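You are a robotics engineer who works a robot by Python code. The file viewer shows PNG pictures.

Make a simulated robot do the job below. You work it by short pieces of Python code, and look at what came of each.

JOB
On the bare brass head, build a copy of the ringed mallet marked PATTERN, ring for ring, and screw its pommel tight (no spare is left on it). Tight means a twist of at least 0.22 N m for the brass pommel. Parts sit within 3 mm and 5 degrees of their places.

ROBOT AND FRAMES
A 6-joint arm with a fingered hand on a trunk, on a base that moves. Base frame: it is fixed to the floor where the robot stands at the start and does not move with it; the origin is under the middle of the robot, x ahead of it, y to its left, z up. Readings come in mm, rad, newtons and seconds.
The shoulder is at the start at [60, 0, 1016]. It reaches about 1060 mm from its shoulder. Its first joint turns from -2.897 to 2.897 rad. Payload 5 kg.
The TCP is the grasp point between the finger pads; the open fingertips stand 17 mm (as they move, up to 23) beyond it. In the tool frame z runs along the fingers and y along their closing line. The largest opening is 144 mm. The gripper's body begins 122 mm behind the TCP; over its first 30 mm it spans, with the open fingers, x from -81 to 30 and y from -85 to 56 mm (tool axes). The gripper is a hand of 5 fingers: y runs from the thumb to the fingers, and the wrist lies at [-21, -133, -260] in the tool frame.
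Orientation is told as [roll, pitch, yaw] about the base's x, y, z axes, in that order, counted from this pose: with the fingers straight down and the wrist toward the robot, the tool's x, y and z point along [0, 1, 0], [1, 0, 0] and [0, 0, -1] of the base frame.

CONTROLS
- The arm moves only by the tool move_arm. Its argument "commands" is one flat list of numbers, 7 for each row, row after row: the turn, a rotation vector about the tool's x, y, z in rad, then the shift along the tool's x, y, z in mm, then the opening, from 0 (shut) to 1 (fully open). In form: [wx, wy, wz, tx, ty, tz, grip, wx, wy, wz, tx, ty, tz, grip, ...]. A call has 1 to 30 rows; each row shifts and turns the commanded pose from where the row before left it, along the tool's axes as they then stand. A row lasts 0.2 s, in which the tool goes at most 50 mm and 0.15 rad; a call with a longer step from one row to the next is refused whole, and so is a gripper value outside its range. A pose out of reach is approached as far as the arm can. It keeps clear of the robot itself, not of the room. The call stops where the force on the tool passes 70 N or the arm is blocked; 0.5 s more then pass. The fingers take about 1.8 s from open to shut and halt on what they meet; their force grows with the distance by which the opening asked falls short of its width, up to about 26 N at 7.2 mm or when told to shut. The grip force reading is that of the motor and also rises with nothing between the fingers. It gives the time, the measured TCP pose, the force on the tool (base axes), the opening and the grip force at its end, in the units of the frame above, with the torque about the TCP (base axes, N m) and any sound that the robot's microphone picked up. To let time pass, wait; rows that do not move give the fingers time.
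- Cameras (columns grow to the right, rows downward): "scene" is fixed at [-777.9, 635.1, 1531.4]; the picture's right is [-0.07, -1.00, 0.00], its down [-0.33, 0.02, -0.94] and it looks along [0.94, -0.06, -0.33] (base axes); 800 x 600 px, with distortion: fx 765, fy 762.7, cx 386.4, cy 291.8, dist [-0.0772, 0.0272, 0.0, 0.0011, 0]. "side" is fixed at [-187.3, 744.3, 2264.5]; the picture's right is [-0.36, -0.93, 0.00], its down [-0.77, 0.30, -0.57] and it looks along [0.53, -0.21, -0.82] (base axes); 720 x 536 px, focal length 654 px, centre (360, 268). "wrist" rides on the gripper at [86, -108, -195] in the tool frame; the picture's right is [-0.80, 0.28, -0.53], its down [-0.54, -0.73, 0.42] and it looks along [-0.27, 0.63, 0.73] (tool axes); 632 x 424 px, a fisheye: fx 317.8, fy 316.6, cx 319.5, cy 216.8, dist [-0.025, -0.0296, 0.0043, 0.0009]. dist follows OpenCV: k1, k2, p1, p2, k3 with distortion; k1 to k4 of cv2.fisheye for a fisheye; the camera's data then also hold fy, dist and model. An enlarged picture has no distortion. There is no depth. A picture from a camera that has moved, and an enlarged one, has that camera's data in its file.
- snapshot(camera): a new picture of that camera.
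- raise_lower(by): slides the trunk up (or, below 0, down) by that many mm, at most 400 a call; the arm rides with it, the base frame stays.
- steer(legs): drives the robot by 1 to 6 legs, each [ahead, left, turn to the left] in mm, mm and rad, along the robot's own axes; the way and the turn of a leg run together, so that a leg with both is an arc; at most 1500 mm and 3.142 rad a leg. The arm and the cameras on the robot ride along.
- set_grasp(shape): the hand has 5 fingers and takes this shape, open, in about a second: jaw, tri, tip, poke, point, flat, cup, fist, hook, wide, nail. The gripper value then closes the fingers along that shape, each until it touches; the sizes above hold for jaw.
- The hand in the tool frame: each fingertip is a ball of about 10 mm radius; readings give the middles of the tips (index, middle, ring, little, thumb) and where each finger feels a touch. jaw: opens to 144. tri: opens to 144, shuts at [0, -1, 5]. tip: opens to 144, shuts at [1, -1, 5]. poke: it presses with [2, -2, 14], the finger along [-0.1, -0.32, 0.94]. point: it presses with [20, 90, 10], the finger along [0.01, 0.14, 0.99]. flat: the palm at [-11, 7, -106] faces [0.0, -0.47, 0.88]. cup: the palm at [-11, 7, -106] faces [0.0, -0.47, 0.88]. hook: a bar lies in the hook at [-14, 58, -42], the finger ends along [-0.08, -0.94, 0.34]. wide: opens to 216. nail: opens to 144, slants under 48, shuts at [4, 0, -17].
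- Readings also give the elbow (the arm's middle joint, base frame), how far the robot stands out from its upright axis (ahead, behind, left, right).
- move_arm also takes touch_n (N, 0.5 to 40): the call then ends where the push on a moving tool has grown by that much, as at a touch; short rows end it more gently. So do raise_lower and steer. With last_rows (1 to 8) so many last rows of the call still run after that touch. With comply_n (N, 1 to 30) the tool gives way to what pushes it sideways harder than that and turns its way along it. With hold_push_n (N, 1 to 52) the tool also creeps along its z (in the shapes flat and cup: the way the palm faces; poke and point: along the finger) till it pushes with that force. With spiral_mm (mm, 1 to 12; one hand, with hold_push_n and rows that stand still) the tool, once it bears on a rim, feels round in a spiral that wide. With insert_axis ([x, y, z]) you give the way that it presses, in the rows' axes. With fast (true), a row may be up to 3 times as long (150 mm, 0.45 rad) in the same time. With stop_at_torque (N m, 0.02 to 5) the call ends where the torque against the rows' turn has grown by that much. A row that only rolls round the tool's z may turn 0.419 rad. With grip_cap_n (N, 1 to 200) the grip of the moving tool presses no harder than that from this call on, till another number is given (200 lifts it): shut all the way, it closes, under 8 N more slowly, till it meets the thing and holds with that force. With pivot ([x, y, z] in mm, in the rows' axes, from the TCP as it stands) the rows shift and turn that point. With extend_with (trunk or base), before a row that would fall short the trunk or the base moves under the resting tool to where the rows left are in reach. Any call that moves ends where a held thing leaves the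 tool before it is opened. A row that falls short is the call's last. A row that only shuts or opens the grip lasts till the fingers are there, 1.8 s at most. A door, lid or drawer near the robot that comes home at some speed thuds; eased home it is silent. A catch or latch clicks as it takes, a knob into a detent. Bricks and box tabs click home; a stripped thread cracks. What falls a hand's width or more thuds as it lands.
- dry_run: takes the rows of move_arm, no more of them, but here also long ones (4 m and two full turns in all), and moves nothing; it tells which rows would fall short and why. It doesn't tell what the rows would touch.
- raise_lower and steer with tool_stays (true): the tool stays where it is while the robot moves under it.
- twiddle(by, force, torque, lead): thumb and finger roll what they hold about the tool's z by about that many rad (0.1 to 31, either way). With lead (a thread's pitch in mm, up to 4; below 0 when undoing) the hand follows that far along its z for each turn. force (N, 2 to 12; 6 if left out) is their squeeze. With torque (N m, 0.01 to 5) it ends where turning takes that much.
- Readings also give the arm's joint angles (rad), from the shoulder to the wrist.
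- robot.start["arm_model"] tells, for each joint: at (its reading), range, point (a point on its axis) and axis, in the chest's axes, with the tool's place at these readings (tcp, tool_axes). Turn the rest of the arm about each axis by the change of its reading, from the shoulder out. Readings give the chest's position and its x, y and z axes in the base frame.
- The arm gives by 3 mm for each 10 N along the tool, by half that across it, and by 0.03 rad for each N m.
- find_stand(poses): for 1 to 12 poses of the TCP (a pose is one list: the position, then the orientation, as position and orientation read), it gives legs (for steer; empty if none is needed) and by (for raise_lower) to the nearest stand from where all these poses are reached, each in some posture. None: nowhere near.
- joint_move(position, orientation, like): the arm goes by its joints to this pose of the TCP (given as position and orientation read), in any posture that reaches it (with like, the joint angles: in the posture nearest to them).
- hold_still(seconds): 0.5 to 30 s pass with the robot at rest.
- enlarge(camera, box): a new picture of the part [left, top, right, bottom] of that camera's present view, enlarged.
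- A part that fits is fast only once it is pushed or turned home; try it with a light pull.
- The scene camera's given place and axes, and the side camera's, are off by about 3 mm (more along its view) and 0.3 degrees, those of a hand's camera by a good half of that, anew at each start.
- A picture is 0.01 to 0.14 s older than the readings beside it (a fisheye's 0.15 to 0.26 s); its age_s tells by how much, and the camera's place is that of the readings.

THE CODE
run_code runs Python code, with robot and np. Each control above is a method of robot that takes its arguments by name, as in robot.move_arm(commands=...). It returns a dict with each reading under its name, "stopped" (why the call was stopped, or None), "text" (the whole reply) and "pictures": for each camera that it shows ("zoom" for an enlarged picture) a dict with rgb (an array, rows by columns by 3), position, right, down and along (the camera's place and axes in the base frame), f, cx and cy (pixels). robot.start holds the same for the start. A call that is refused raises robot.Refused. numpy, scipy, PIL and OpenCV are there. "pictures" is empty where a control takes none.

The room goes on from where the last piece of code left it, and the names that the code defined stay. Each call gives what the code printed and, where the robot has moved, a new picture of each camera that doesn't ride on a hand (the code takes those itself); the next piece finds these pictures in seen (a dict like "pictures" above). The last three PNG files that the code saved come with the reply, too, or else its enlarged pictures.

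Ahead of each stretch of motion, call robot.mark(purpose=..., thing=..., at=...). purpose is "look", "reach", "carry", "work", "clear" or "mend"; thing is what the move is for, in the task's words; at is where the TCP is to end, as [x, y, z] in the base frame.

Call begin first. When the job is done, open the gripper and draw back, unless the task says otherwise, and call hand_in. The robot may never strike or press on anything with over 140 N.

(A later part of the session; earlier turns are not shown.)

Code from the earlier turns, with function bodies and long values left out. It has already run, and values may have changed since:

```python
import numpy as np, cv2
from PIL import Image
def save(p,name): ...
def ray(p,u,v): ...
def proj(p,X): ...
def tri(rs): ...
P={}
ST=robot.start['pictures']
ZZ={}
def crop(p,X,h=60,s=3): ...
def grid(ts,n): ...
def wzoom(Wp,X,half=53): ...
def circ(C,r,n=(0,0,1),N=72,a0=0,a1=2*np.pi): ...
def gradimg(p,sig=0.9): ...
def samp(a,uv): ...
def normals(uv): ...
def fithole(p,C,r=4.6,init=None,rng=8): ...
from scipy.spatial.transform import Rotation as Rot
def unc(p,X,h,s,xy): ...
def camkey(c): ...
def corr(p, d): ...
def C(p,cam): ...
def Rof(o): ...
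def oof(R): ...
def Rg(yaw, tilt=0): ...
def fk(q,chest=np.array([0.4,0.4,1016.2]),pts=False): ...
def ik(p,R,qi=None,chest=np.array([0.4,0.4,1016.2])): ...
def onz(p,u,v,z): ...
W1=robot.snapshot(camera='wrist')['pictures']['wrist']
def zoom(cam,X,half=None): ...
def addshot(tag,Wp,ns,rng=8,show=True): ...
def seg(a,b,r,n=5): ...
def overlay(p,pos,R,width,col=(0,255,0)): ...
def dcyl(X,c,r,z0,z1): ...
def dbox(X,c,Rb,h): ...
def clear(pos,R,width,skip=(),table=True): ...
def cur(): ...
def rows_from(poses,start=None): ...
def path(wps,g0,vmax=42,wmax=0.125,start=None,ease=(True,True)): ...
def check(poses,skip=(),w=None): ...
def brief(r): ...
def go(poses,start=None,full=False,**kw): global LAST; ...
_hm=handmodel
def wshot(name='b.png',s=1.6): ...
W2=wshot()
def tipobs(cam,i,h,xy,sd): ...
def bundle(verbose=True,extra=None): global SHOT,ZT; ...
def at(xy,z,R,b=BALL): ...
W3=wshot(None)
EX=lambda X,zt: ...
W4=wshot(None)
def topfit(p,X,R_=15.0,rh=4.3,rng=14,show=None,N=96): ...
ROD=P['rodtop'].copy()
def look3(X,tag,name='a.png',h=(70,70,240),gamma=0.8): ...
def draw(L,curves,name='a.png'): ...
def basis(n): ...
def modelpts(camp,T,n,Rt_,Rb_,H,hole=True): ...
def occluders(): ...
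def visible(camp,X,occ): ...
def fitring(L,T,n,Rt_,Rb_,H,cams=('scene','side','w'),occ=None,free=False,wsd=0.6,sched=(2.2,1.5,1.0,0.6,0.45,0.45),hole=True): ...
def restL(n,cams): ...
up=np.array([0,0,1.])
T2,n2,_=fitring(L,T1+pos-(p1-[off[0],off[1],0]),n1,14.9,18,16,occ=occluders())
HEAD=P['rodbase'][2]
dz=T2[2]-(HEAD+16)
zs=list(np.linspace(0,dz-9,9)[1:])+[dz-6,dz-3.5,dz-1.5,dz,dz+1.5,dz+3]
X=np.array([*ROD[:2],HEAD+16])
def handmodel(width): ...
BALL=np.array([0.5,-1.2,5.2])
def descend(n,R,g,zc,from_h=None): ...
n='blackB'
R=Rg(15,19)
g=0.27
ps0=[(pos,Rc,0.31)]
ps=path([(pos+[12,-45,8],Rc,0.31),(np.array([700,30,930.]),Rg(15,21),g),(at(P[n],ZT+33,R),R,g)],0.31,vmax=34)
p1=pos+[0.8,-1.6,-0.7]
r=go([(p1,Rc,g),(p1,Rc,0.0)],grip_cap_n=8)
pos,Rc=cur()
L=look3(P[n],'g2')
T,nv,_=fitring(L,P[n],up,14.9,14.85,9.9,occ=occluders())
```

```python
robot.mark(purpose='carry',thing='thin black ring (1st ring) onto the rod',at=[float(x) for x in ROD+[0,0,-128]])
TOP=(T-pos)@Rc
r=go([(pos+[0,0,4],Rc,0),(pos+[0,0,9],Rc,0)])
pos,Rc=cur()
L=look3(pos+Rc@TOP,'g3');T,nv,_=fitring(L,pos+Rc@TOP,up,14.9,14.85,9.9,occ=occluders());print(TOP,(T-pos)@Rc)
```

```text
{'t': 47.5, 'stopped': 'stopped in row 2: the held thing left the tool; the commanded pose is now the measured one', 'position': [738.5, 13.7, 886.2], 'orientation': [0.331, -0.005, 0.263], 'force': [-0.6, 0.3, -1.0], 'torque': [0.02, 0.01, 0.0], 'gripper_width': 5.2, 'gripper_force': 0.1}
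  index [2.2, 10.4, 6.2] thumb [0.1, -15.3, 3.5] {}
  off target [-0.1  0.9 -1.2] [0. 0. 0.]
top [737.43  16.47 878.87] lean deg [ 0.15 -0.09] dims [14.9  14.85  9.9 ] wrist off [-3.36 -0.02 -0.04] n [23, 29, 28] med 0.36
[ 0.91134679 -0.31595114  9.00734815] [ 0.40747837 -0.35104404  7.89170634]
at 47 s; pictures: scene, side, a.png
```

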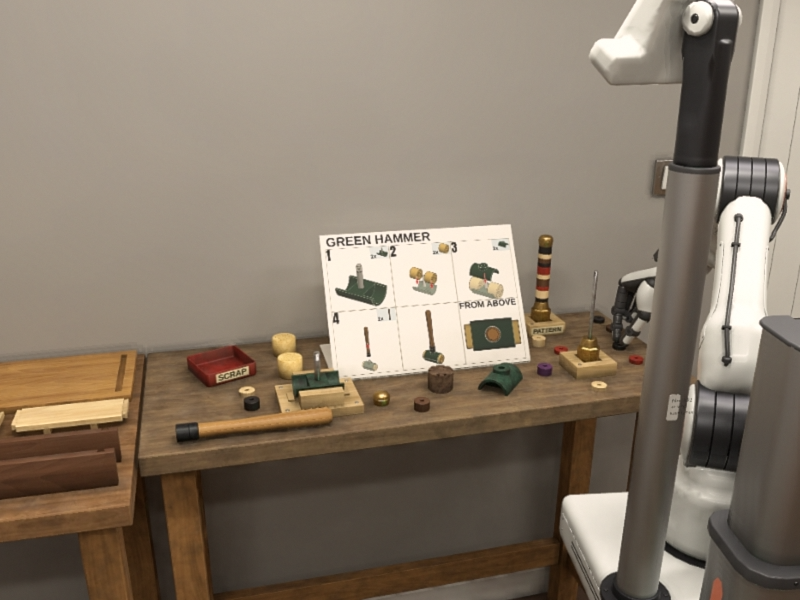

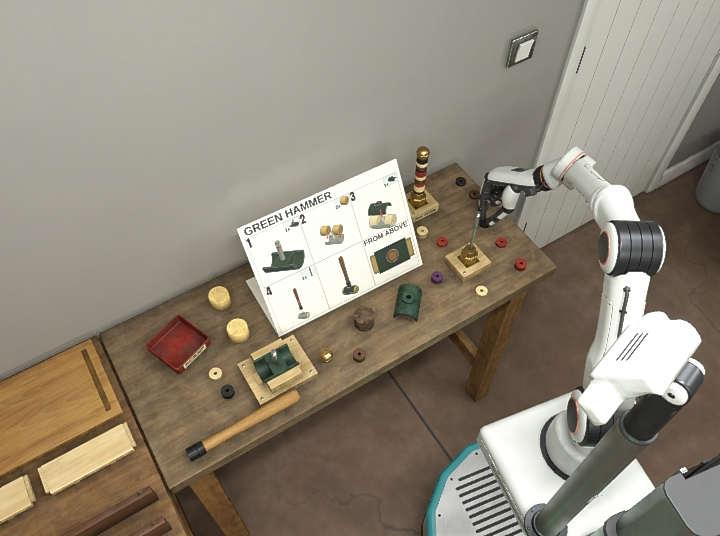

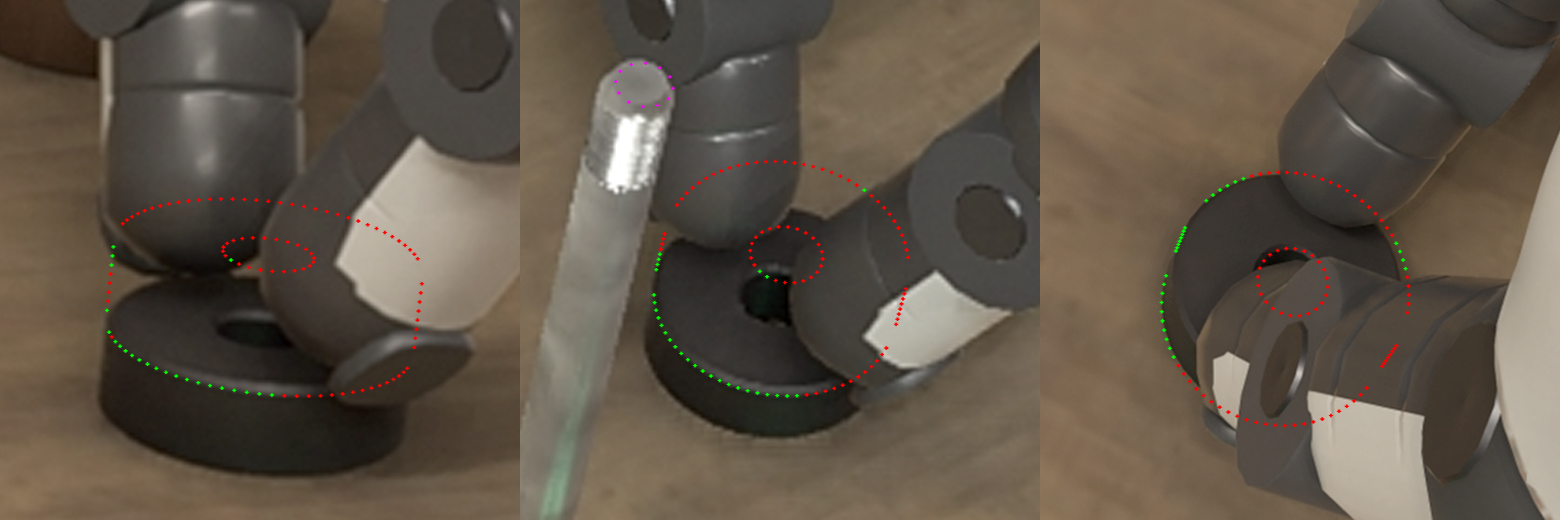

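```python
robot.mark(purpose='mend',thing='thin black ring (1st ring): grip anew with the nails',at=[float(x) for x in pos+[0,0,20]])
r=go([(pos+[0,0,10],Rc,0.1),(pos+[0,0,20],Rc,0.2)])
r=robot.set_grasp(shape='nail');LAST=r;brief(r)
pos,Rc=cur()
r=go([(pos,Rc,40/144)],full=True)
pos,Rc=cur()
L=look3(pos+[0,0,0],'n0',h=(130,130,316));draw(L,[(circ(P[n],15,N=24),(0,255,0)),(pos+np.array(r['fingertips'])[[0,4]]@Rc.T,(255,0,0))])
```

```text
{'t': 48.4, 'stopped': None, 'position': [739.0, 13.4, 906.0], 'orientation': [0.331, -0.005, 0.263], 'force': [0.7, 0.3, 0.9], 'torque': [-0.03, 0.02, 0.02], 'gripper_width': 27.7, 'gripper_force': 0.0}
  index [1.0, 21.9, 4.5] thumb [0.5, -24.7, 4.0] {}
  off target [ 0.5 -0.3 -0.2] [0. 0. 0.]
{'t': 49.3, 'stopped': None, 'position': [740.2, 13.0, 905.7], 'orientation': [0.331, -0.005, 0.263], 'force': [-0.4, -0.6, 0.6], 'torque': [-0.01, 0.01, -0.04], 'gripper_width': 136.7, 'gripper_force': 0.2}
  index [-0.6, 80.7, 4.4] thumb [0.0, -81.0, 3.4] {}
t: 51.4
position: [740.2, 13.0, 905.7]
orientation: [0.331, -0.005, 0.263]
force: [-0.2, 0.6, 0.5]
mean force: [-0.04, -0.1, -0.14]
torque: [0.01, 0.0, 0.0]
gripper_width: 41.4
gripper_force: 0.0
shape: nail
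fingertips: [[2.6, 30.6, -16.2], [-12.6, -4.7, -66.4], [-34.8, -10.4, -78.9], [-52.1, -12.0, -88.3], [1.7, -31.5, -16.6]]
joint angles: [0.41, 0.485, 0.0, 1.592, 0.581, 1.025, -1.342]
elbow: [288.4, 24.4, 1310.4]
joints allow a turn about the tool's z of: [2.618, -1.396]
trunk travel left (down, up): [-425.0, 165.0]
robot x, y, heading: [47.2, 106.9, 0.004]
stands out: [784.0, 319.0, 319.0, 319.0]
chest position: [46.9, 105.5, 1016.2]
chest axes: [[1.0, 0.0018, -0.0013], [-0.0018, 1.0, 0.0002], [0.0013, -0.0002, 1.0]]
  off target [0. 0. 0.] [0. 0. 0.]
at 51 s; pictures: scene, side, a.png
```

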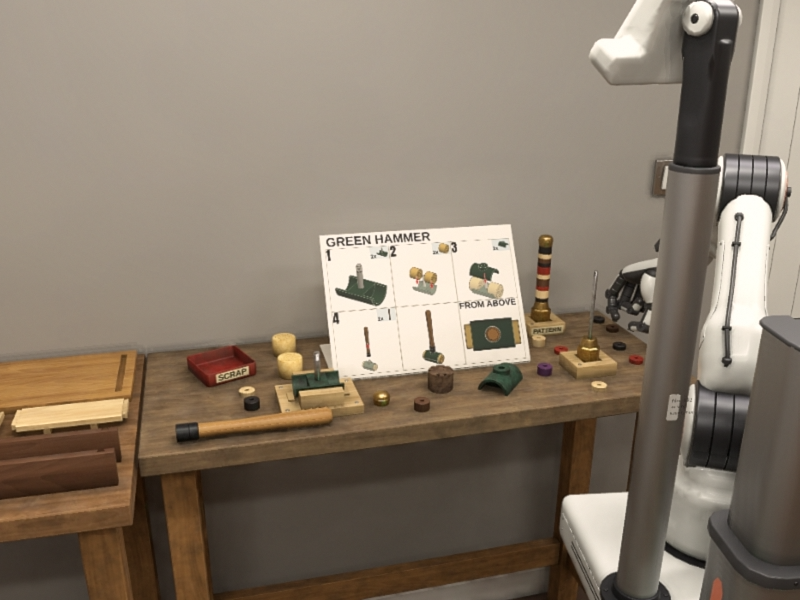

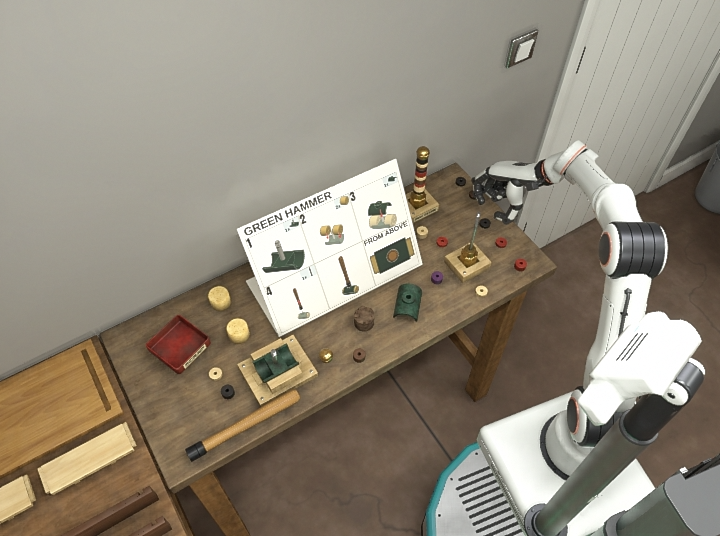

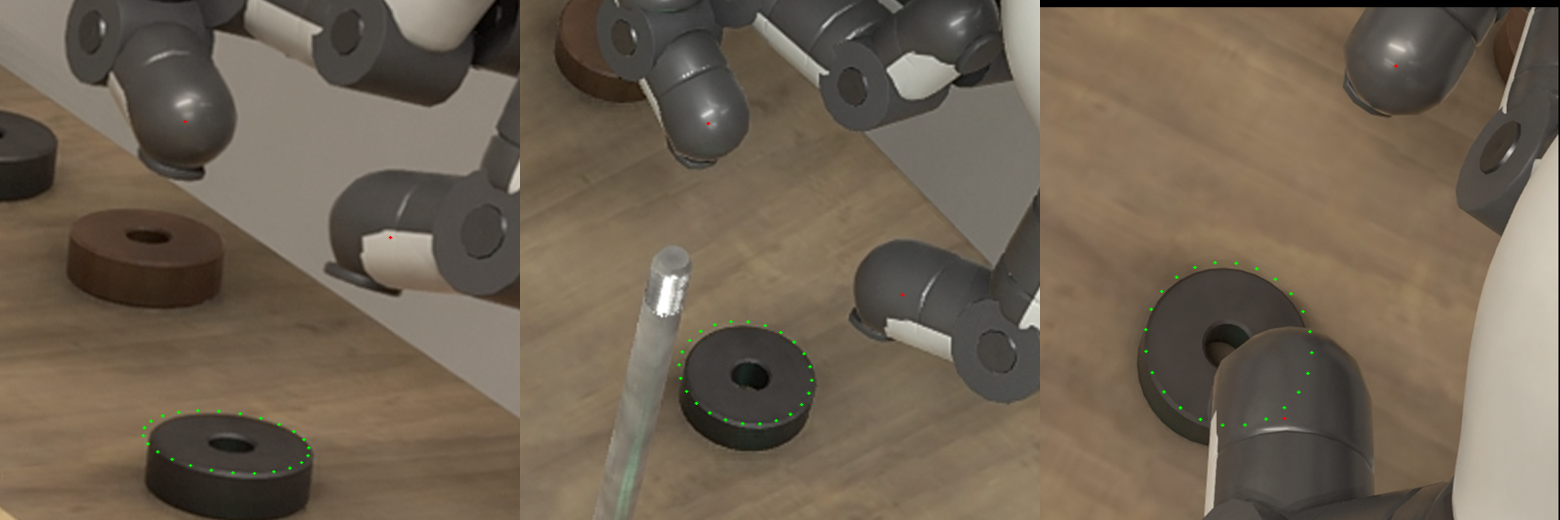

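```python
def tl(L,a,b,w=None):
    rs=[]
    for c,xy in (('scene',a),('side',b),('w',w)):
        if xy is None: continue
        M=L[c+'M'];uv=(np.array(xy)-M[:,2])/M[0,0];rs.append(ray(L[c],*uv))
    X,e=tri(rs);p,R_=cur();return ((X-p)@R_).round(1),np.round(e,1)
print('thumb IP',tl(L,(484,232),(475,350)));print('index DIP',tl(L,(90,35),(97,38)));print('middle DIP',tl(L,(343,38),(330,87),(459,152)))
ft=np.array(LAST['fingertips']);tips=pos+ft[[0,4]]@Rc.T
La=look3(tips[1],'n1',h=(60,60,200),gamma=0.6);Lb=look3(tips[0],'n2',h=(60,60,200),gamma=0.6)
def ring3(c,r): return np.vstack([circ(c,r,Rc[:,0],24)])
draw(La,[(ring3(tips[1],10),(0,255,0)),(tips[1]+np.array([[x,10,12] for x in (-7,0,7)])@Rc.T,(255,0,0))],'b.png')
draw(Lb,[(ring3(tips[0],10),(0,255,0)),(tips[0]+np.array([[x,-10,12] for x in (-7,0,7)])@Rc.T,(255,0,0))],'c.png')
L=look3(P[n],'n3');T,nv,_=fitring(L,P[n]+[-1.5,-0.5,0],up,14.9,14.85,9.9,cams=('scene','side'))
```

```text
thumb IP (array([  9.1, -61.3, -27.7]), array([0.1, 0.1]))
index DIP (array([ 10.1,  56.4, -22.7]), array([0.5, 0.5]))
middle DIP (array([ -4.3,   6.8, -43.6]), array([0.2, 0.3, 0.2]))
top [736.64  16.17 870.28] lean deg [-0.71 -0.02] dims [14.89 14.73  9.9 ] wrist off [0. 0. 0.] n [108, 107] med 0.37
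at 51 s; pictures: b.png, c.png, a.png
```

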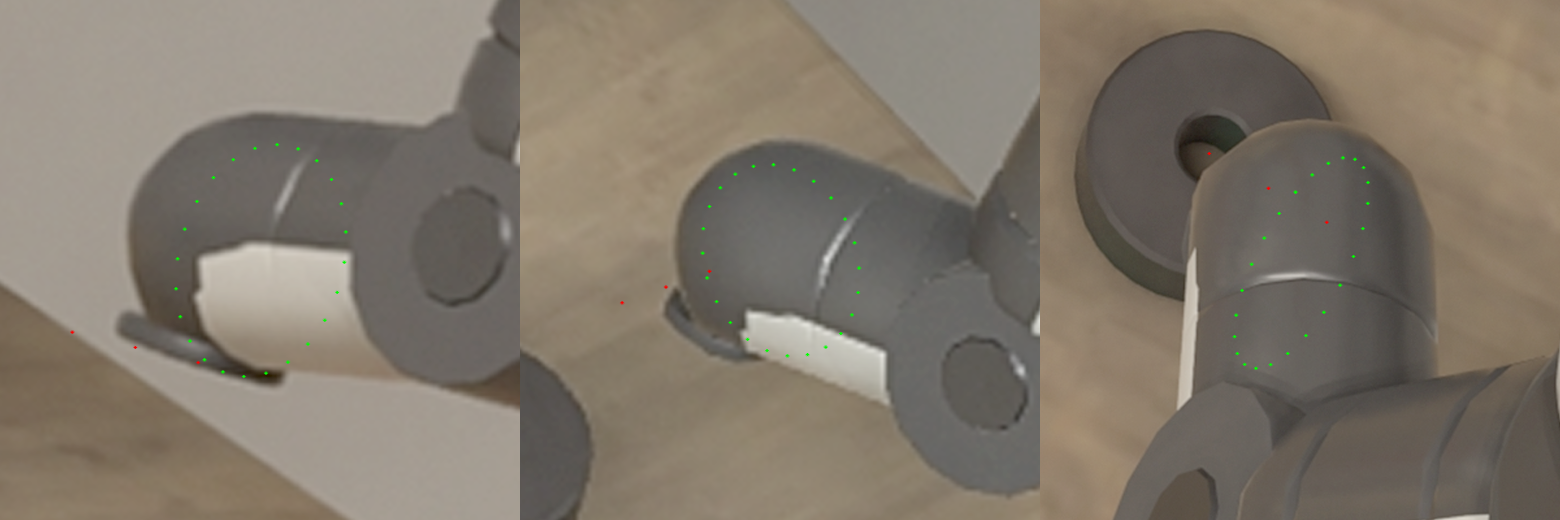

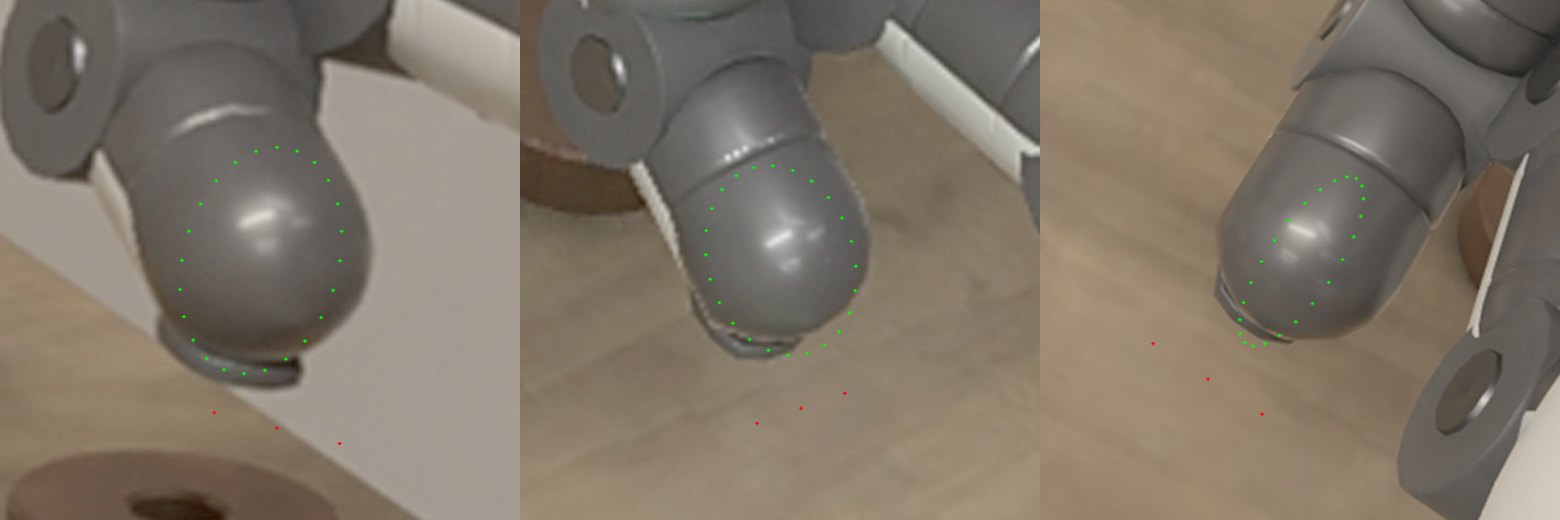

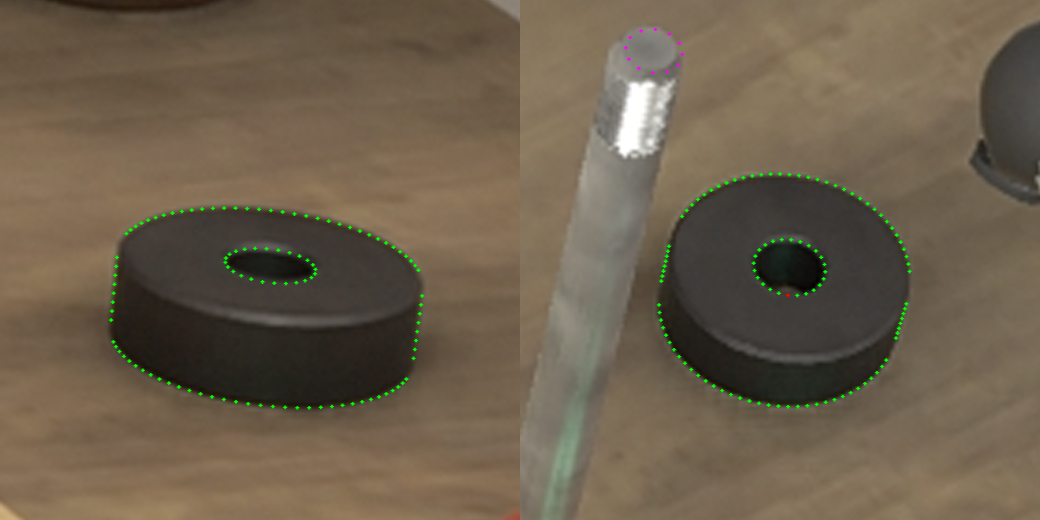

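```python
P[n]=np.array([T[0],T[1],ZT+10]);BALLT=np.array([0.5,-1.2,5.2]);BALLN=np.array([2.6,-0.8,-15.0])
def at(xy,z,R,b=None): return np.array([xy[0],xy[1],z])-R@(BALL if b is None else b)
BALL=BALLN
R=Rg(22,19);g=40/144
robot.mark(purpose='reach',thing='thin black ring (1st ring)',at=[float(x) for x in at(P[n],ZT+11,R)])
r=go(path([(at(P[n],ZT+28,R),R,g)],g,vmax=16))
r=descend(n,R,g,11)
pos,Rc=cur();print('ball',pos+Rc@BALL-[*P[n][:2],ZT],[ (pos+Rc@np.array(t)-[*P[n][:2],ZT]).round(1) for t in r.get('touch',[]) if t])
L=look3(P[n],'g1');draw(L,[(circ(P[n],15,N=24),(0,255,0))])
```

```text
{'t': 52.9, 'stopped': None, 'position': [735.3, 19.1, 873.2], 'orientation': [0.329, 0.0, 0.383], 'force': [0.0, -0.2, 0.1], 'torque': [0.0, -0.01, 0.02], 'gripper_width': 40.3, 'gripper_force': 0.0}
  index [2.6, 30.6, -16.2] thumb [1.8, -31.1, -17.6] {}
  off target [-1.2  0.4  0.3] [-0.14 -0.06 -0.06]
{'t': 55.1, 'stopped': "stopped in row 8: the force on the tool changed by as much as was asked; the commanded pose now lies on the row's line, as far along as the tool got", 'position': [737.2, 18.1, 854.9], 'orientation': [0.329, -0.002, 0.383], 'force': [-0.7, 0.5, 1.5], 'torque': [0.03, -0.02, 0.02], 'gripper_width': 40.5, 'gripper_force': 0.0}
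  index [2.0, 29.5, -16.1] thumb [1.8, -31.1, -17.6] {'touch': [[-4.0, 23.7, -7.9], None, None, None, None]}
  off target [ 0.7 -0.6  3. ] [-0.1  -0.16 -0.06]
ball [ 0.68416217 -0.58946155 10.02004383] [array([24.9,  4.9,  1.2])]
at 55 s; pictures: scene, side, a.png
```

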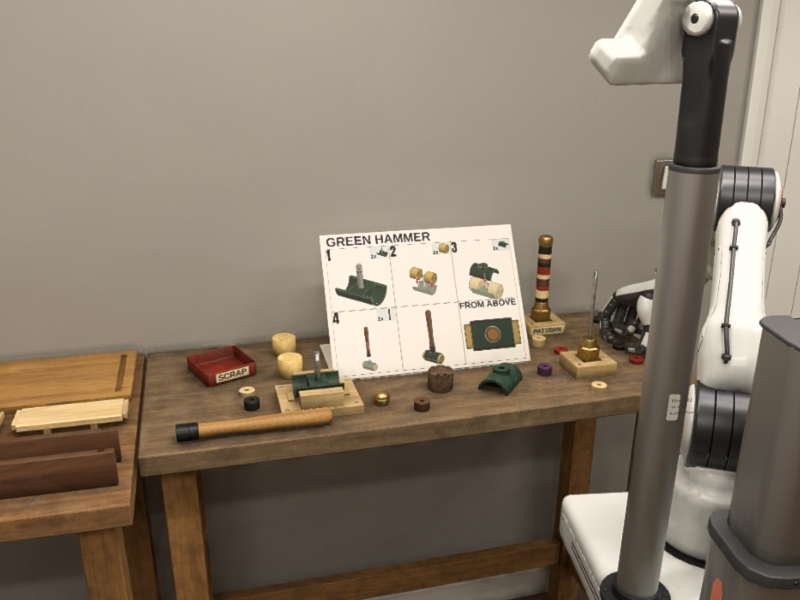

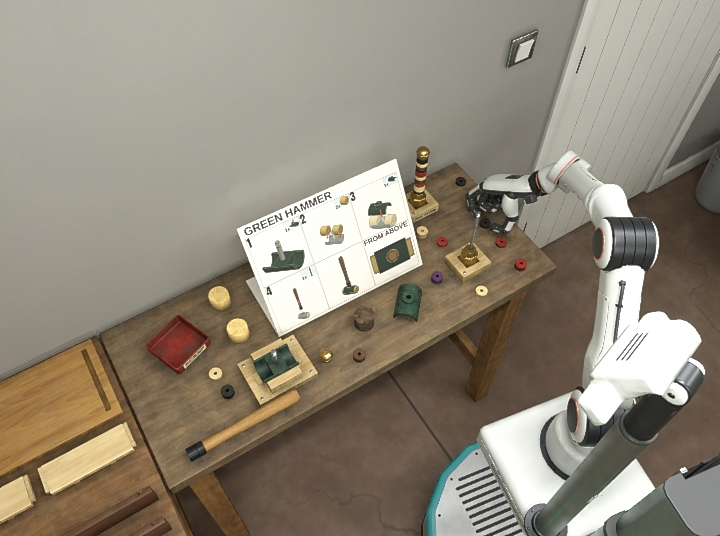

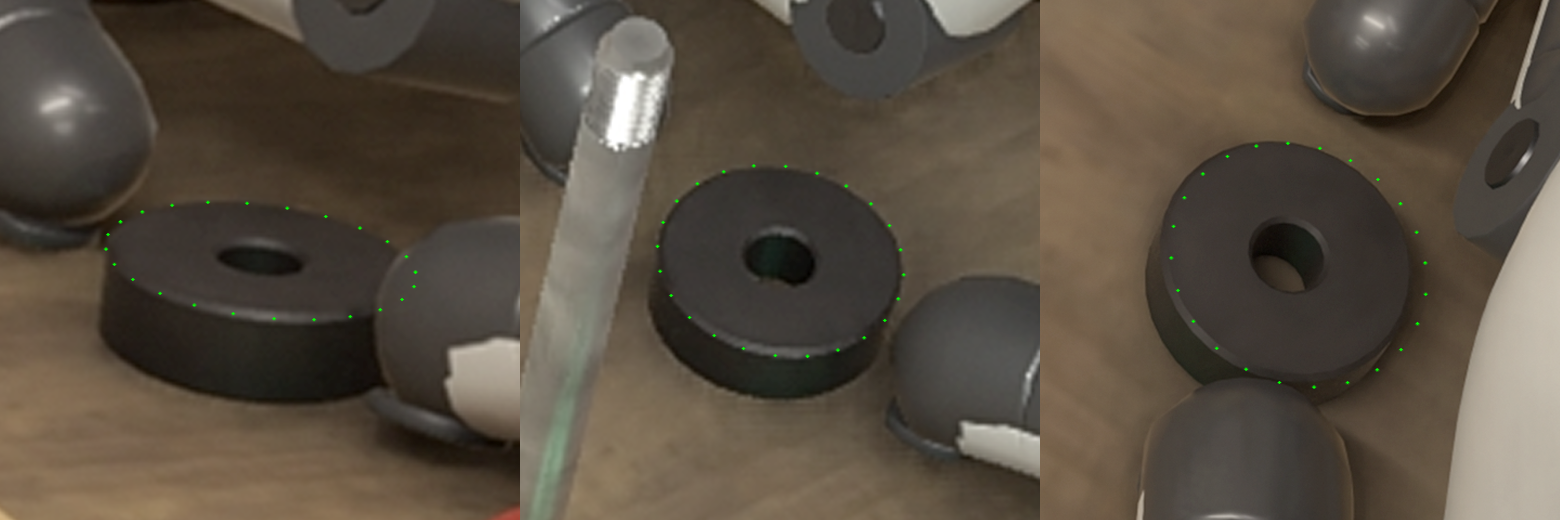

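```python
rr=robot.snapshot(camera='wrist');print({k:v for k,v in rr.items() if k not in('pictures',)})
Wp=rr['pictures']['wrist'];print(Wp['position'],(Wp['position']-pos)@Rc,(np.array(ST['wrist']['position'])-robot.start['position'])@Rof(robot.start['orientation']))
print(np.stack([Wp['right'],Wp['down'],Wp['along']])@Rc)
print(np.stack([ST['wrist'][k] for k in ('right','down','along')])@Rof(robot.start['orientation']))
uv,r_,sc=topfit(L['w'],P[n],rh=4.8,rng=25);Xw=onz(L['w'],*uv,ZT+10);print(r_,Xw-P[n],(Xw-pos)@Rc)
```

```text
{'stopped': None, 'text': 'taken', 'taken': ''}
[ 629.3   -5.6 1065.9] [  85.59991377 -108.51698242 -193.96344833] [  87.39702119 -108.88199131 -194.37870937]
[[-0.79643224  0.28562458 -0.53304326]
 [-0.54268498 -0.72656483  0.42130451]
 [-0.26690193  0.62482788  0.7337712 ]]
[[-0.79594819  0.28586111 -0.53379045]
 [-0.54400193 -0.72433348  0.42336876]
 [-0.26564156  0.62739877  0.73203897]]
4.8 [-0.37766764  1.33400594  0.        ] [  4.657643    -1.06612833 -14.27688695]
at 55 s; pictures: none, as the robot has not moved
```

```python
WS=[(ST['wrist'],robot.start['position'],robot.start['orientation']),(W1,[540.3,-103.7,1148.7],[-0.001,0.001,-0.001]),(W2,[785.8,92.05,907.35],[0.397,0.003,-0.328]),(W3,[786.7,106.6,878.1],[0.407,-0.001,-0.335]),(W4,[786.3,106.4,878.7],[0.407,-0.002,-0.337]),(Wp,LAST['position'],LAST['orientation'])]
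def toolcam():
    pp=np.array([(w['position']-np.array(p))@Rof(o) for w,p,o in WS]);A=Rot.from_matrix([Rof(o).T@np.stack([w['right'],w['down'],w['along']],1) for w,p,o in WS]).mean().as_matrix()
    return pp,A
pp,WA=toolcam();print(pp.round(1),WA.T.round(4));WP=np.array([86.2,-108.2,-194.8])
def onhand(p):
    """a wrist picture placed by the present TCP reading and the fixed mount"""
    pos,Rc=cur();q=dict(p);B=Rc@WA;q['right'],q['down'],q['along']=B[:,0],B[:,1],B[:,2];q['position']=pos+Rc@WP
    return C(q,'w')
ph=onhand(ZZ['g1','w']);Xw=onz(ph,*uv,(pos+Rc@BALL)[2]);print((Xw-pos)@Rc)
lat=np.array([Rc[0,0],Rc[1,0],0]);lat/=np.linalg.norm(lat)
d=(Xw-(pos+Rc@np.array([2.4,-0.8,-15.5])))@lat;print('lateral',d)
p1=pos+lat*np.clip(d,-3,3)
r=go([(p1,Rc,g)])
r=robot.move_arm(commands=[0,0,0,0,0,0,0.0],grip_cap_n=6,hold_push_n=3);LAST=r;print(r['text'])
pos,Rc=cur();print([ (pos+Rc@np.array(t)-[*P[n][:2],ZT]).round(1) for t in r.get('touch',[]) if t])
def occluders():
    pos,Rc=cur();f=np.array(LAST['fingertips']);S=[]
    if f[0,2]<-8:
        S+=seg(f[4],f[4]+[0,-30,-10],13,4)+[[*(f[4]+[0,5,9]),6]]+[[5,-55,-90,26]]+seg(f[4]+[0,-30,-10],[2,-60,-70],15,4)
        S+=seg(f[0],f[0]+[0,25,-7],10.5,3)
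    else:
        S+=seg(f[4],f[4]+[0,-14,-26],13.5,4)+seg(f[4]+[0,-14,-26],[2,-45,-70],16,4)+[[*(f[4]+[0,-4,10]),9]]+[[5,-48,-100,26]]
        S+=seg(f[0],f[0]+[0,10,-25],10.5,3)
    S=np.array(S);return pos+S[:,:3]@Rc.T,S[:,3]
L=look3(P[n],'g2');T,nv,_=fitring(L,P[n],up,14.9,14.85,9.9,occ=occluders())
```

```text
[[  87.4 -108.9 -194.4]
 [  83.9 -106.9 -193.1]
 [  86.3 -109.2 -195.5]
 [  85.2 -109.8 -194.7]
 [  85.9 -108.9 -194.5]
 [  85.6 -108.5 -194. ]] [[-0.7968  0.2843 -0.5332]
 [-0.5423 -0.7255  0.4236]
 [-0.2664  0.6267  0.7323]]
[  4.88229222   0.38934743 -14.21829384]
lateral 2.76245862331113
{'t': 56.2, 'stopped': None, 'position': [734.0, 20.9, 855.0], 'orientation': [0.329, -0.002, 0.382], 'force': [0.8, -1.0, 1.8], 'torque': [0.01, -0.04, -0.01], 'gripper_width': 40.5, 'gripper_force': 0.1}
  index [2.0, 29.5, -16.1] thumb [1.8, -31.1, -17.6] {'touch': [[-3.6, 24.1, -6.4], None, None, None, None]}
  off target [-2.2  0.2  0.1] [-0.   -0.   -0.06]
t: 57.7
position: [735.4, 20.7, 853.6]
orientation: [0.328, -0.001, 0.384]
force: [0.7, -0.7, 2.2]
torque: [-0.01, -0.01, 0.01]
gripper_width: 24.4
gripper_force: 6.1
shape: nail
fingertips: [[3.9, 21.5, -16.9], [-12.8, -6.3, -74.8], [-34.3, -10.1, -84.1], [-51.0, -11.4, -93.3], [3.0, -23.8, -19.5]]
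touch: [[3.3, 13.2, -13.9], -, -, -, [1.2, -15.7, -15.7]]
joint angles: [0.403, 0.585, 0.0, 1.576, 0.607, 1.051, -1.504]
elbow: [314.7, 18.5, 1287.9]
joints allow a turn about the tool's z of: [2.793, -1.222]
trunk travel left (down, up): [-425.0, 165.0]
robot x, y, heading: [47.2, 106.9, 0.004]
stands out: [772.0, 319.0, 319.0, 319.0]
chest position: [46.9, 105.5, 1016.2]
chest axes: [[1.0, 0.0017, -0.0012], [-0.0017, 1.0, 0.0002], [0.0012, -0.0002, 1.0]]
[array([11.5,  8.2,  7.9]), array([-14.3,  -5. ,   8.9])]
top [737.1   16.81 870.19] lean deg [-1.27  0.14] dims [14.72 14.71  9.9 ] wrist off [-0.46  1.88 -0.07] n [61, 76, 63] med 0.43
at 58 s; pictures: scene, side, a.png
```

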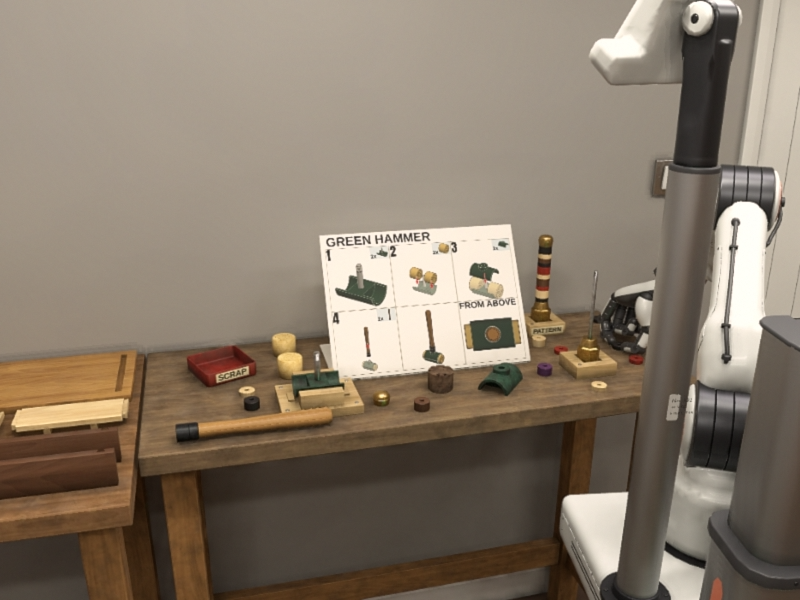

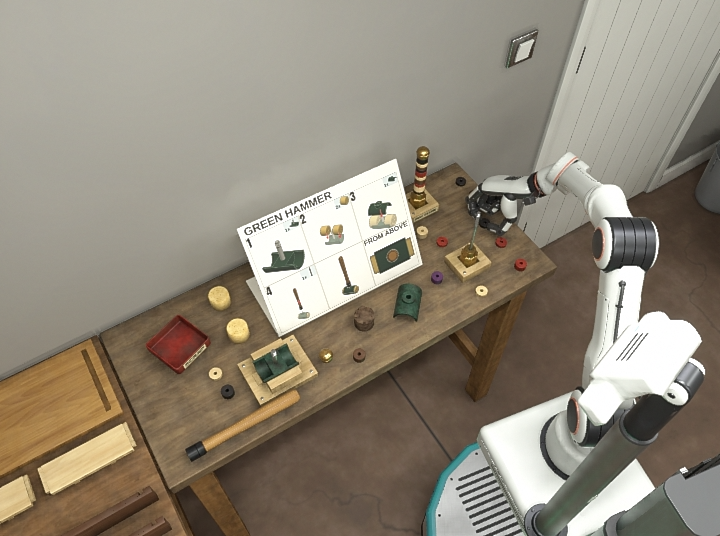

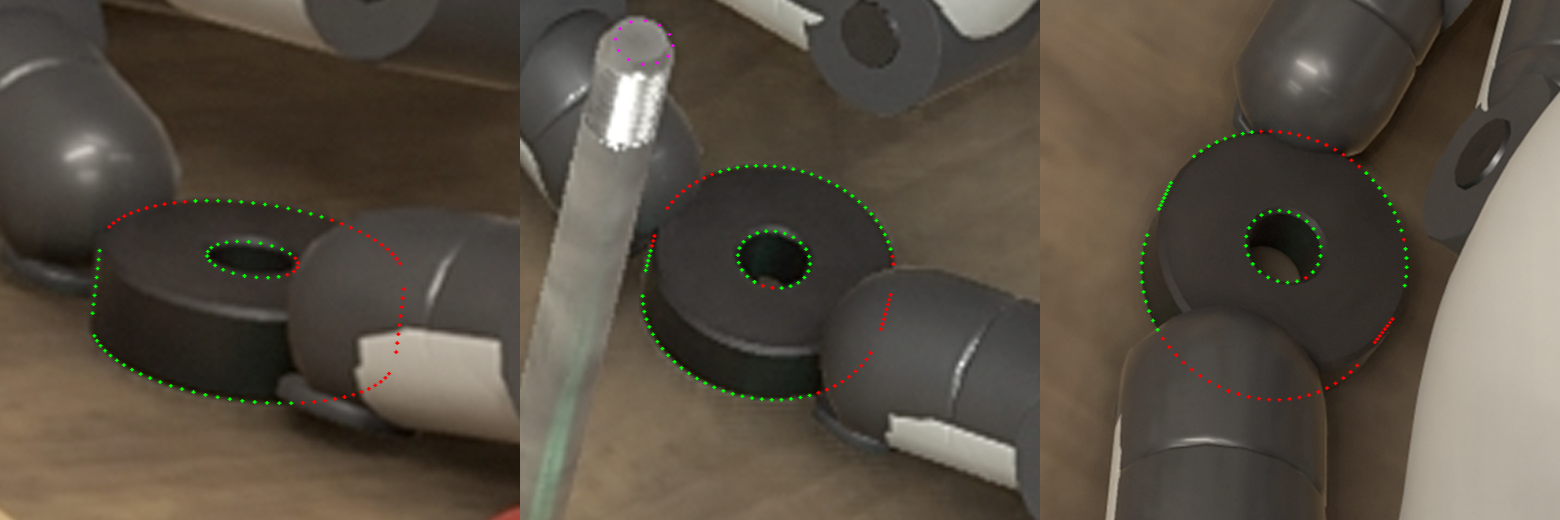

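```python
robot.mark(purpose='carry',thing='thin black ring (1st ring) onto the rod',at=[float(x) for x in ROD+[0,0,-150]])
TOP=(T-pos)@Rc
r=go([(pos+[0,0,5],Rc,0),(pos+[0,0,12],Rc,0)])
pos,Rc=cur()
L=look3(pos+Rc@TOP,'g3');T,nv,_=fitring(L,pos+Rc@TOP,up,14.9,14.85,9.9,occ=occluders());print(TOP,(T-pos)@Rc)
```

```text
{'t': 59.2, 'stopped': 'stopped in row 2: the held thing left the tool; the commanded pose is now the measured one', 'position': [734.2, 21.9, 864.4], 'orientation': [0.33, 0.001, 0.384], 'force': [0.7, -0.2, 0.3], 'torque': [-0.01, 0.0, -0.01], 'gripper_width': 10.2, 'gripper_force': 0.2}
  index [5.1, 14.2, -15.1] thumb [3.6, -18.4, -16.8] {}
  off target [-1.2  1.2 -1.2] [ 0.06  0.15 -0.  ]
top [737.25  15.52 879.54] lean deg [-4.65 -0.37] dims [14.9  14.85  9.9 ] wrist off [1.93 1.69 0.  ] n [23, 40, 8] med 0.53
[  1.32081245   0.13766238 -17.07279205] [ -1.76790388   0.4238325  -16.61084353]
at 59 s; pictures: scene, side, a.png
```

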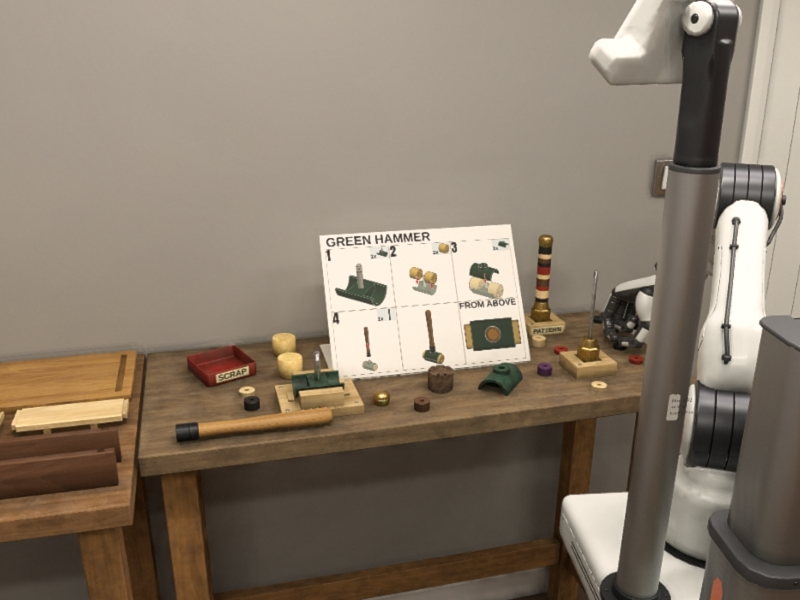

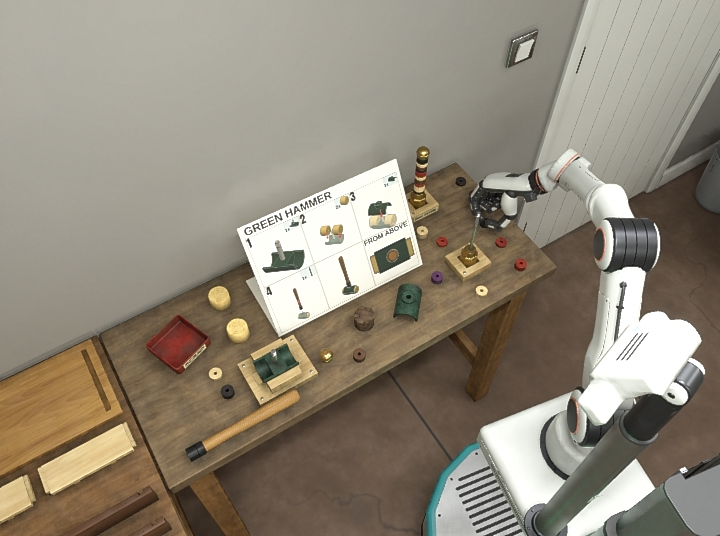

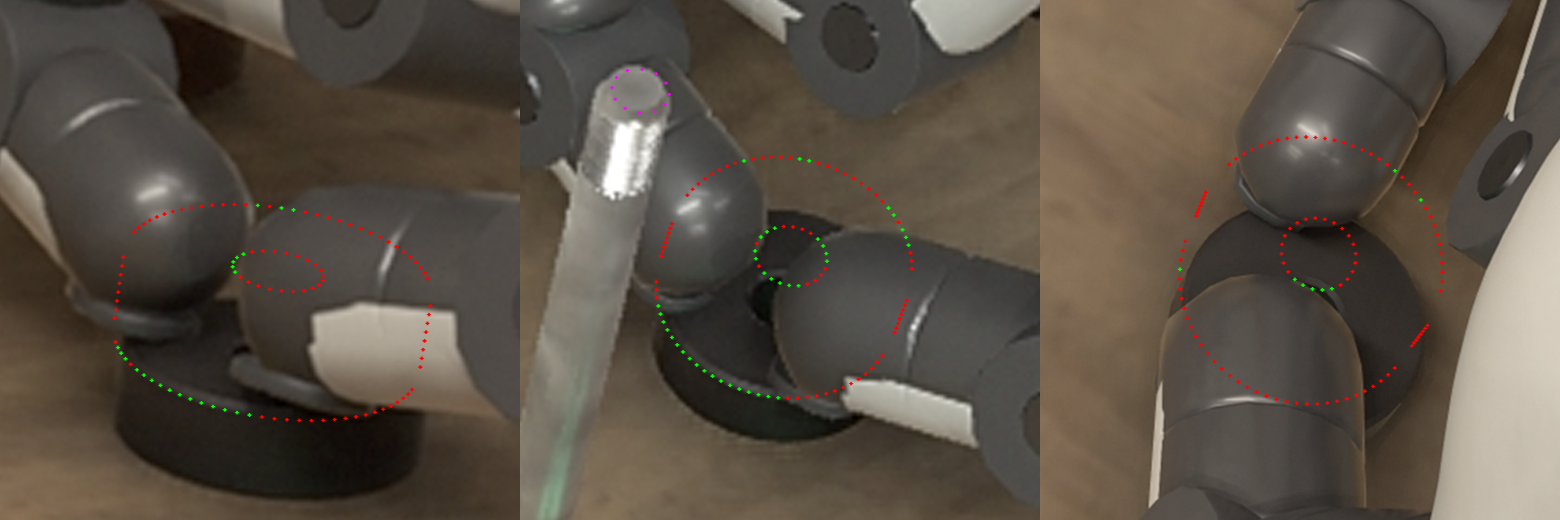

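```python
_hmtip=handmodel
def _hmnail(width):
    if width>52: return _hmtip(width)
    h=width/2+10.3;S=_hmtip(width)[23:]
    F=seg([2.5,h,-16.5],[1,h+26,-23],10.3,4)+seg([1,h+26,-23],[4,h*0.6+52,-50],11,4)+seg([4,h*0.6+52,-50],[9,42,-97],12.5,5)
    F+=seg([2,-h,-17.5],[-1,-h-30,-28],12,4)+seg([-1,-h-30,-28],[2,-h*0.5-45,-68],13.5,4)+seg([5,-h*0.3-45,-92],[6,-50,-125],24,4)
    return np.vstack([F,S])
handmodel=_hmnail
def Rn(yaw,tilt=0,pitch=-2.5): return Rg(yaw,tilt)@Rot.from_euler('x',np.radians(pitch)).as_matrix()
L=look3(P[n],'n3');T,nv,_=fitring(L,P[n]+[0,-0.5,0],up,14.9,14.85,9.9,cams=('scene','side'),occ=occluders())
P[n]=np.array([T[0],T[1],ZT+10])
BALL=BALLN=np.array([3.0,-1.0,-17.0])
R=Rn(35);g=40/144
ps=path([(at(P[n],ZT+30,Rn(28,10)),Rn(28,10),g),(at(P[n],ZT+26,R),R,g)],g,vmax=16)
check(ps+[(at(P[n],ZT+10,R),R,g)],skip=[n])
robot.mark(purpose='mend',thing='thin black ring (1st ring): grip anew, hand straight down',at=[float(x) for x in at(P[n],ZT+10,R)])
r=go(ps)
def inhand(n,h=10,show=False):
    """where the ring's middle lies in the tool frame, from the wrist camera"""
    pos,Rc=cur();Wp=wshot(None);WS.append((Wp,LAST['position'],LAST['orientation']))
    p=wzoom(onhand(Wp),P[n]);ph=onhand(p)
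    uv,r_,sc=topfit(ph,P[n],rh=4.75,rng=25);Xw=onz(ph,*uv,P[n][2])
    im=np.asarray(p['rgb']).astype(np.uint8).copy()
    for q in proj(ph,np.vstack([circ(Xw,4.75,N=16),circ(Xw,15,N=40)])): cv2.circle(im,tuple(np.round(q).astype(int)),1,(0,255,0),-1)
    Image.fromarray(im).save('b.png');print('seen',Xw.round(1),'vs',P[n].round(1),round(r_,2),round(sc,2))
    return Xw
Xw=inhand(n)
```

```text
top [737.17  14.8  870.14] lean deg [-0.84  0.25] dims [14.9  14.66  9.9 ] wrist off [0. 0. 0.] n [46, 51] med 0.29
7 rows; clear [(10.6, 'redthinA'), (16.7, 'table'), (37.3, 'brownthin'), (59.7, 'pblock'), (71.1, 'block')] max dq 0.07 ikerr 0.0 min|q6| 0.86 q [ 0.35  0.5   0.    1.68  0.66  0.86 -1.8 ]
{'t': 61.0, 'stopped': None, 'position': [740.5, 12.1, 870.1], 'orientation': [-0.001, -0.044, 0.609], 'force': [-0.8, -1.1, -0.1], 'torque': [0.02, -0.01, 0.02], 'gripper_width': 39.2, 'gripper_force': 0.0}
  index [2.3, 29.6, -16.1] thumb [2.6, -31.7, -17.8] {}
  off target [ 0.2 -1.2  1.1] [-0.03 -0.05 -0.11]
seen [737.2  16.4 869.9] vs [737.2  14.8 869.9] 4.37 0.43
at 61 s; pictures: scene, side, a.png, b.png
```

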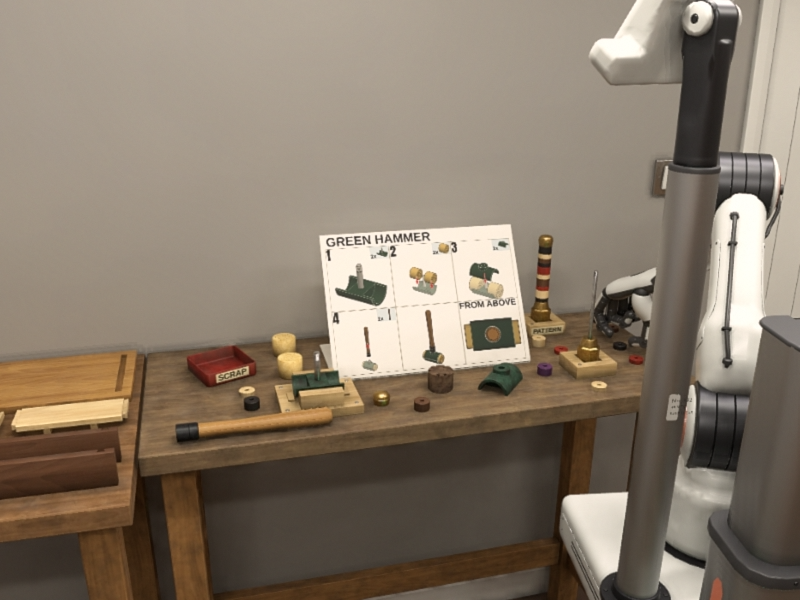

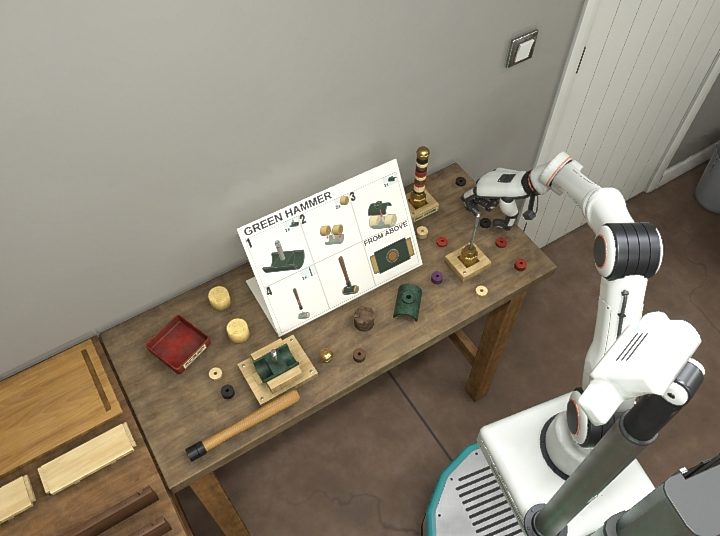

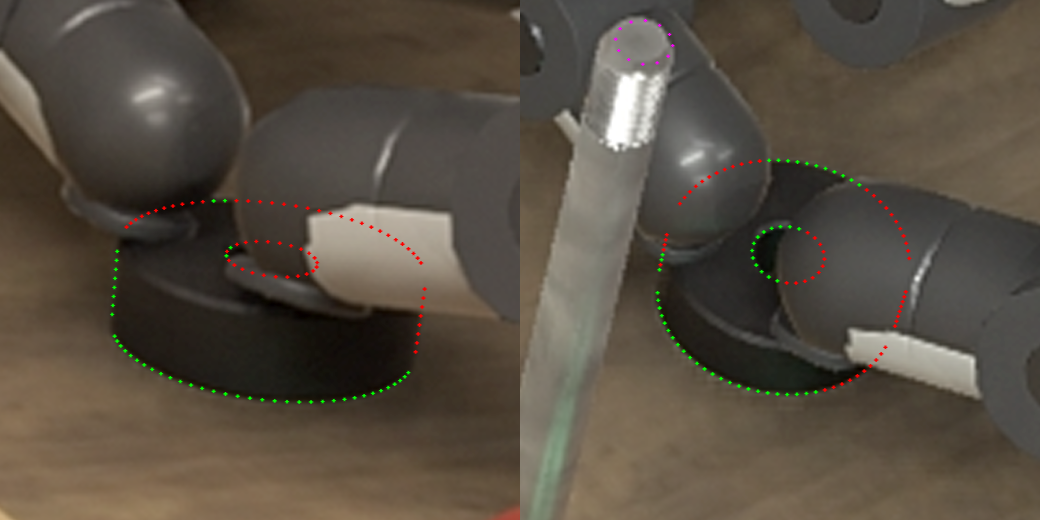

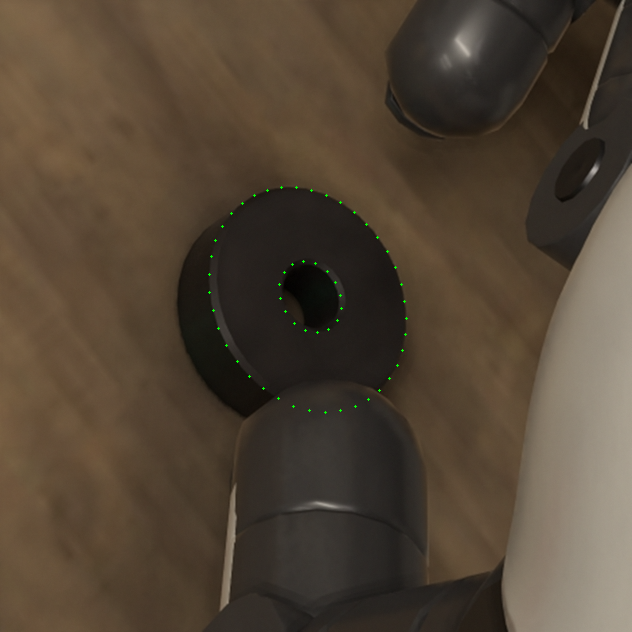

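```python
def descend(c,R,g,zc,tn=3):
    p,_=cur();h0=(p+R@BALL)[2]-ZT
    hs=[h for h in (zc+14,zc+9,zc+5,zc+2.5,zc+0.5,zc-1,zc-2.5,zc-4,zc-5.5) if h<h0-2]
    return go([(at(c,ZT+h,R),R,g) for h in hs],touch_n=tn)
def contacts(r):
    pos,Rc=cur();out=[]
    for i in (0,4):
        t=(r.get('touch') or [None]*5)[i];b=np.array(r['fingertips'][i])
        if t is None: print('  no touch',i);out.append(None);continue
        d=Rc@(np.array(t)-b);a=np.degrees(np.arctan2(-d[2],np.hypot(d[0],d[1])));out.append(a)
        print('  finger',i,'ball h',round((pos+Rc@b)[2]-ZT,1),'touch-ball (tool)',(np.array(t)-b).round(1),'below by deg',round(a,1))
    return out
r=descend(0.7*Xw+0.3*P[n],R,g,10);contacts(r)
r=robot.move_arm(commands=[0,0,0,0,0,0,0.0]*4,grip_cap_n=5,hold_push_n=4);LAST=r;brief(r);contacts(r);print(r.get('mean force'))
L=look3(P[n],'g2');T,nv,_=fitring(L,P[n],up,14.9,14.85,9.9,occ=occluders())
```

```text
{'t': 62.9, 'stopped': "stopped in row 7: the force on the tool changed by as much as was asked; the commanded pose now lies on the row's line, as far along as the tool got", 'position': [739.8, 15.0, 854.5], 'orientation': [0.002, -0.043, 0.608], 'force': [-0.8, -0.6, 1.7], 'torque': [-0.04, 0.03, 0.03], 'gripper_width': 39.5, 'gripper_force': 0.1}
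  index [2.3, 29.6, -16.1] thumb [1.6, -31.8, -18.3] {'touch': [None, None, None, None, [2.4, -32.2, -7.7]]}
  off target [-0.5  0.5  7. ] [ 0.07  0.1  -0.16]
  no touch 0
  finger 4 ball h 11.5 touch-ball (tool) [ 0.8 -0.4 10.6] below by deg 85.6
{'t': 65.4, 'stopped': None, 'position': [739.5, 15.3, 853.4], 'orientation': [0.002, -0.045, 0.608], 'force': [-0.1, -1.1, 3.0], 'torque': [0.02, 0.07, 0.0], 'gripper_width': 23.4, 'gripper_force': 5.2}
  index [4.2, 19.9, -16.1] thumb [3.3, -25.1, -18.2] {'touch': [[5.3, 11.1, -15.1], None, None, None, [1.4, -19.5, -13.1]]}
  finger 0 ball h 10.5 touch-ball (tool) [ 1.1 -8.8  1. ] below by deg 9.0
  finger 4 ball h 10.5 touch-ball (tool) [-1.9  5.6  5.1] below by deg 38.4
[-0.58, -0.31, 4.26]
top [737.94  16.06 870.38] lean deg [-0.71 -0.11] dims [14.9  14.78  9.9 ] wrist off [-0.1   1.02 -1.96] n [71, 78, 62] med 0.44
at 65 s; pictures: scene, side, a.png
```

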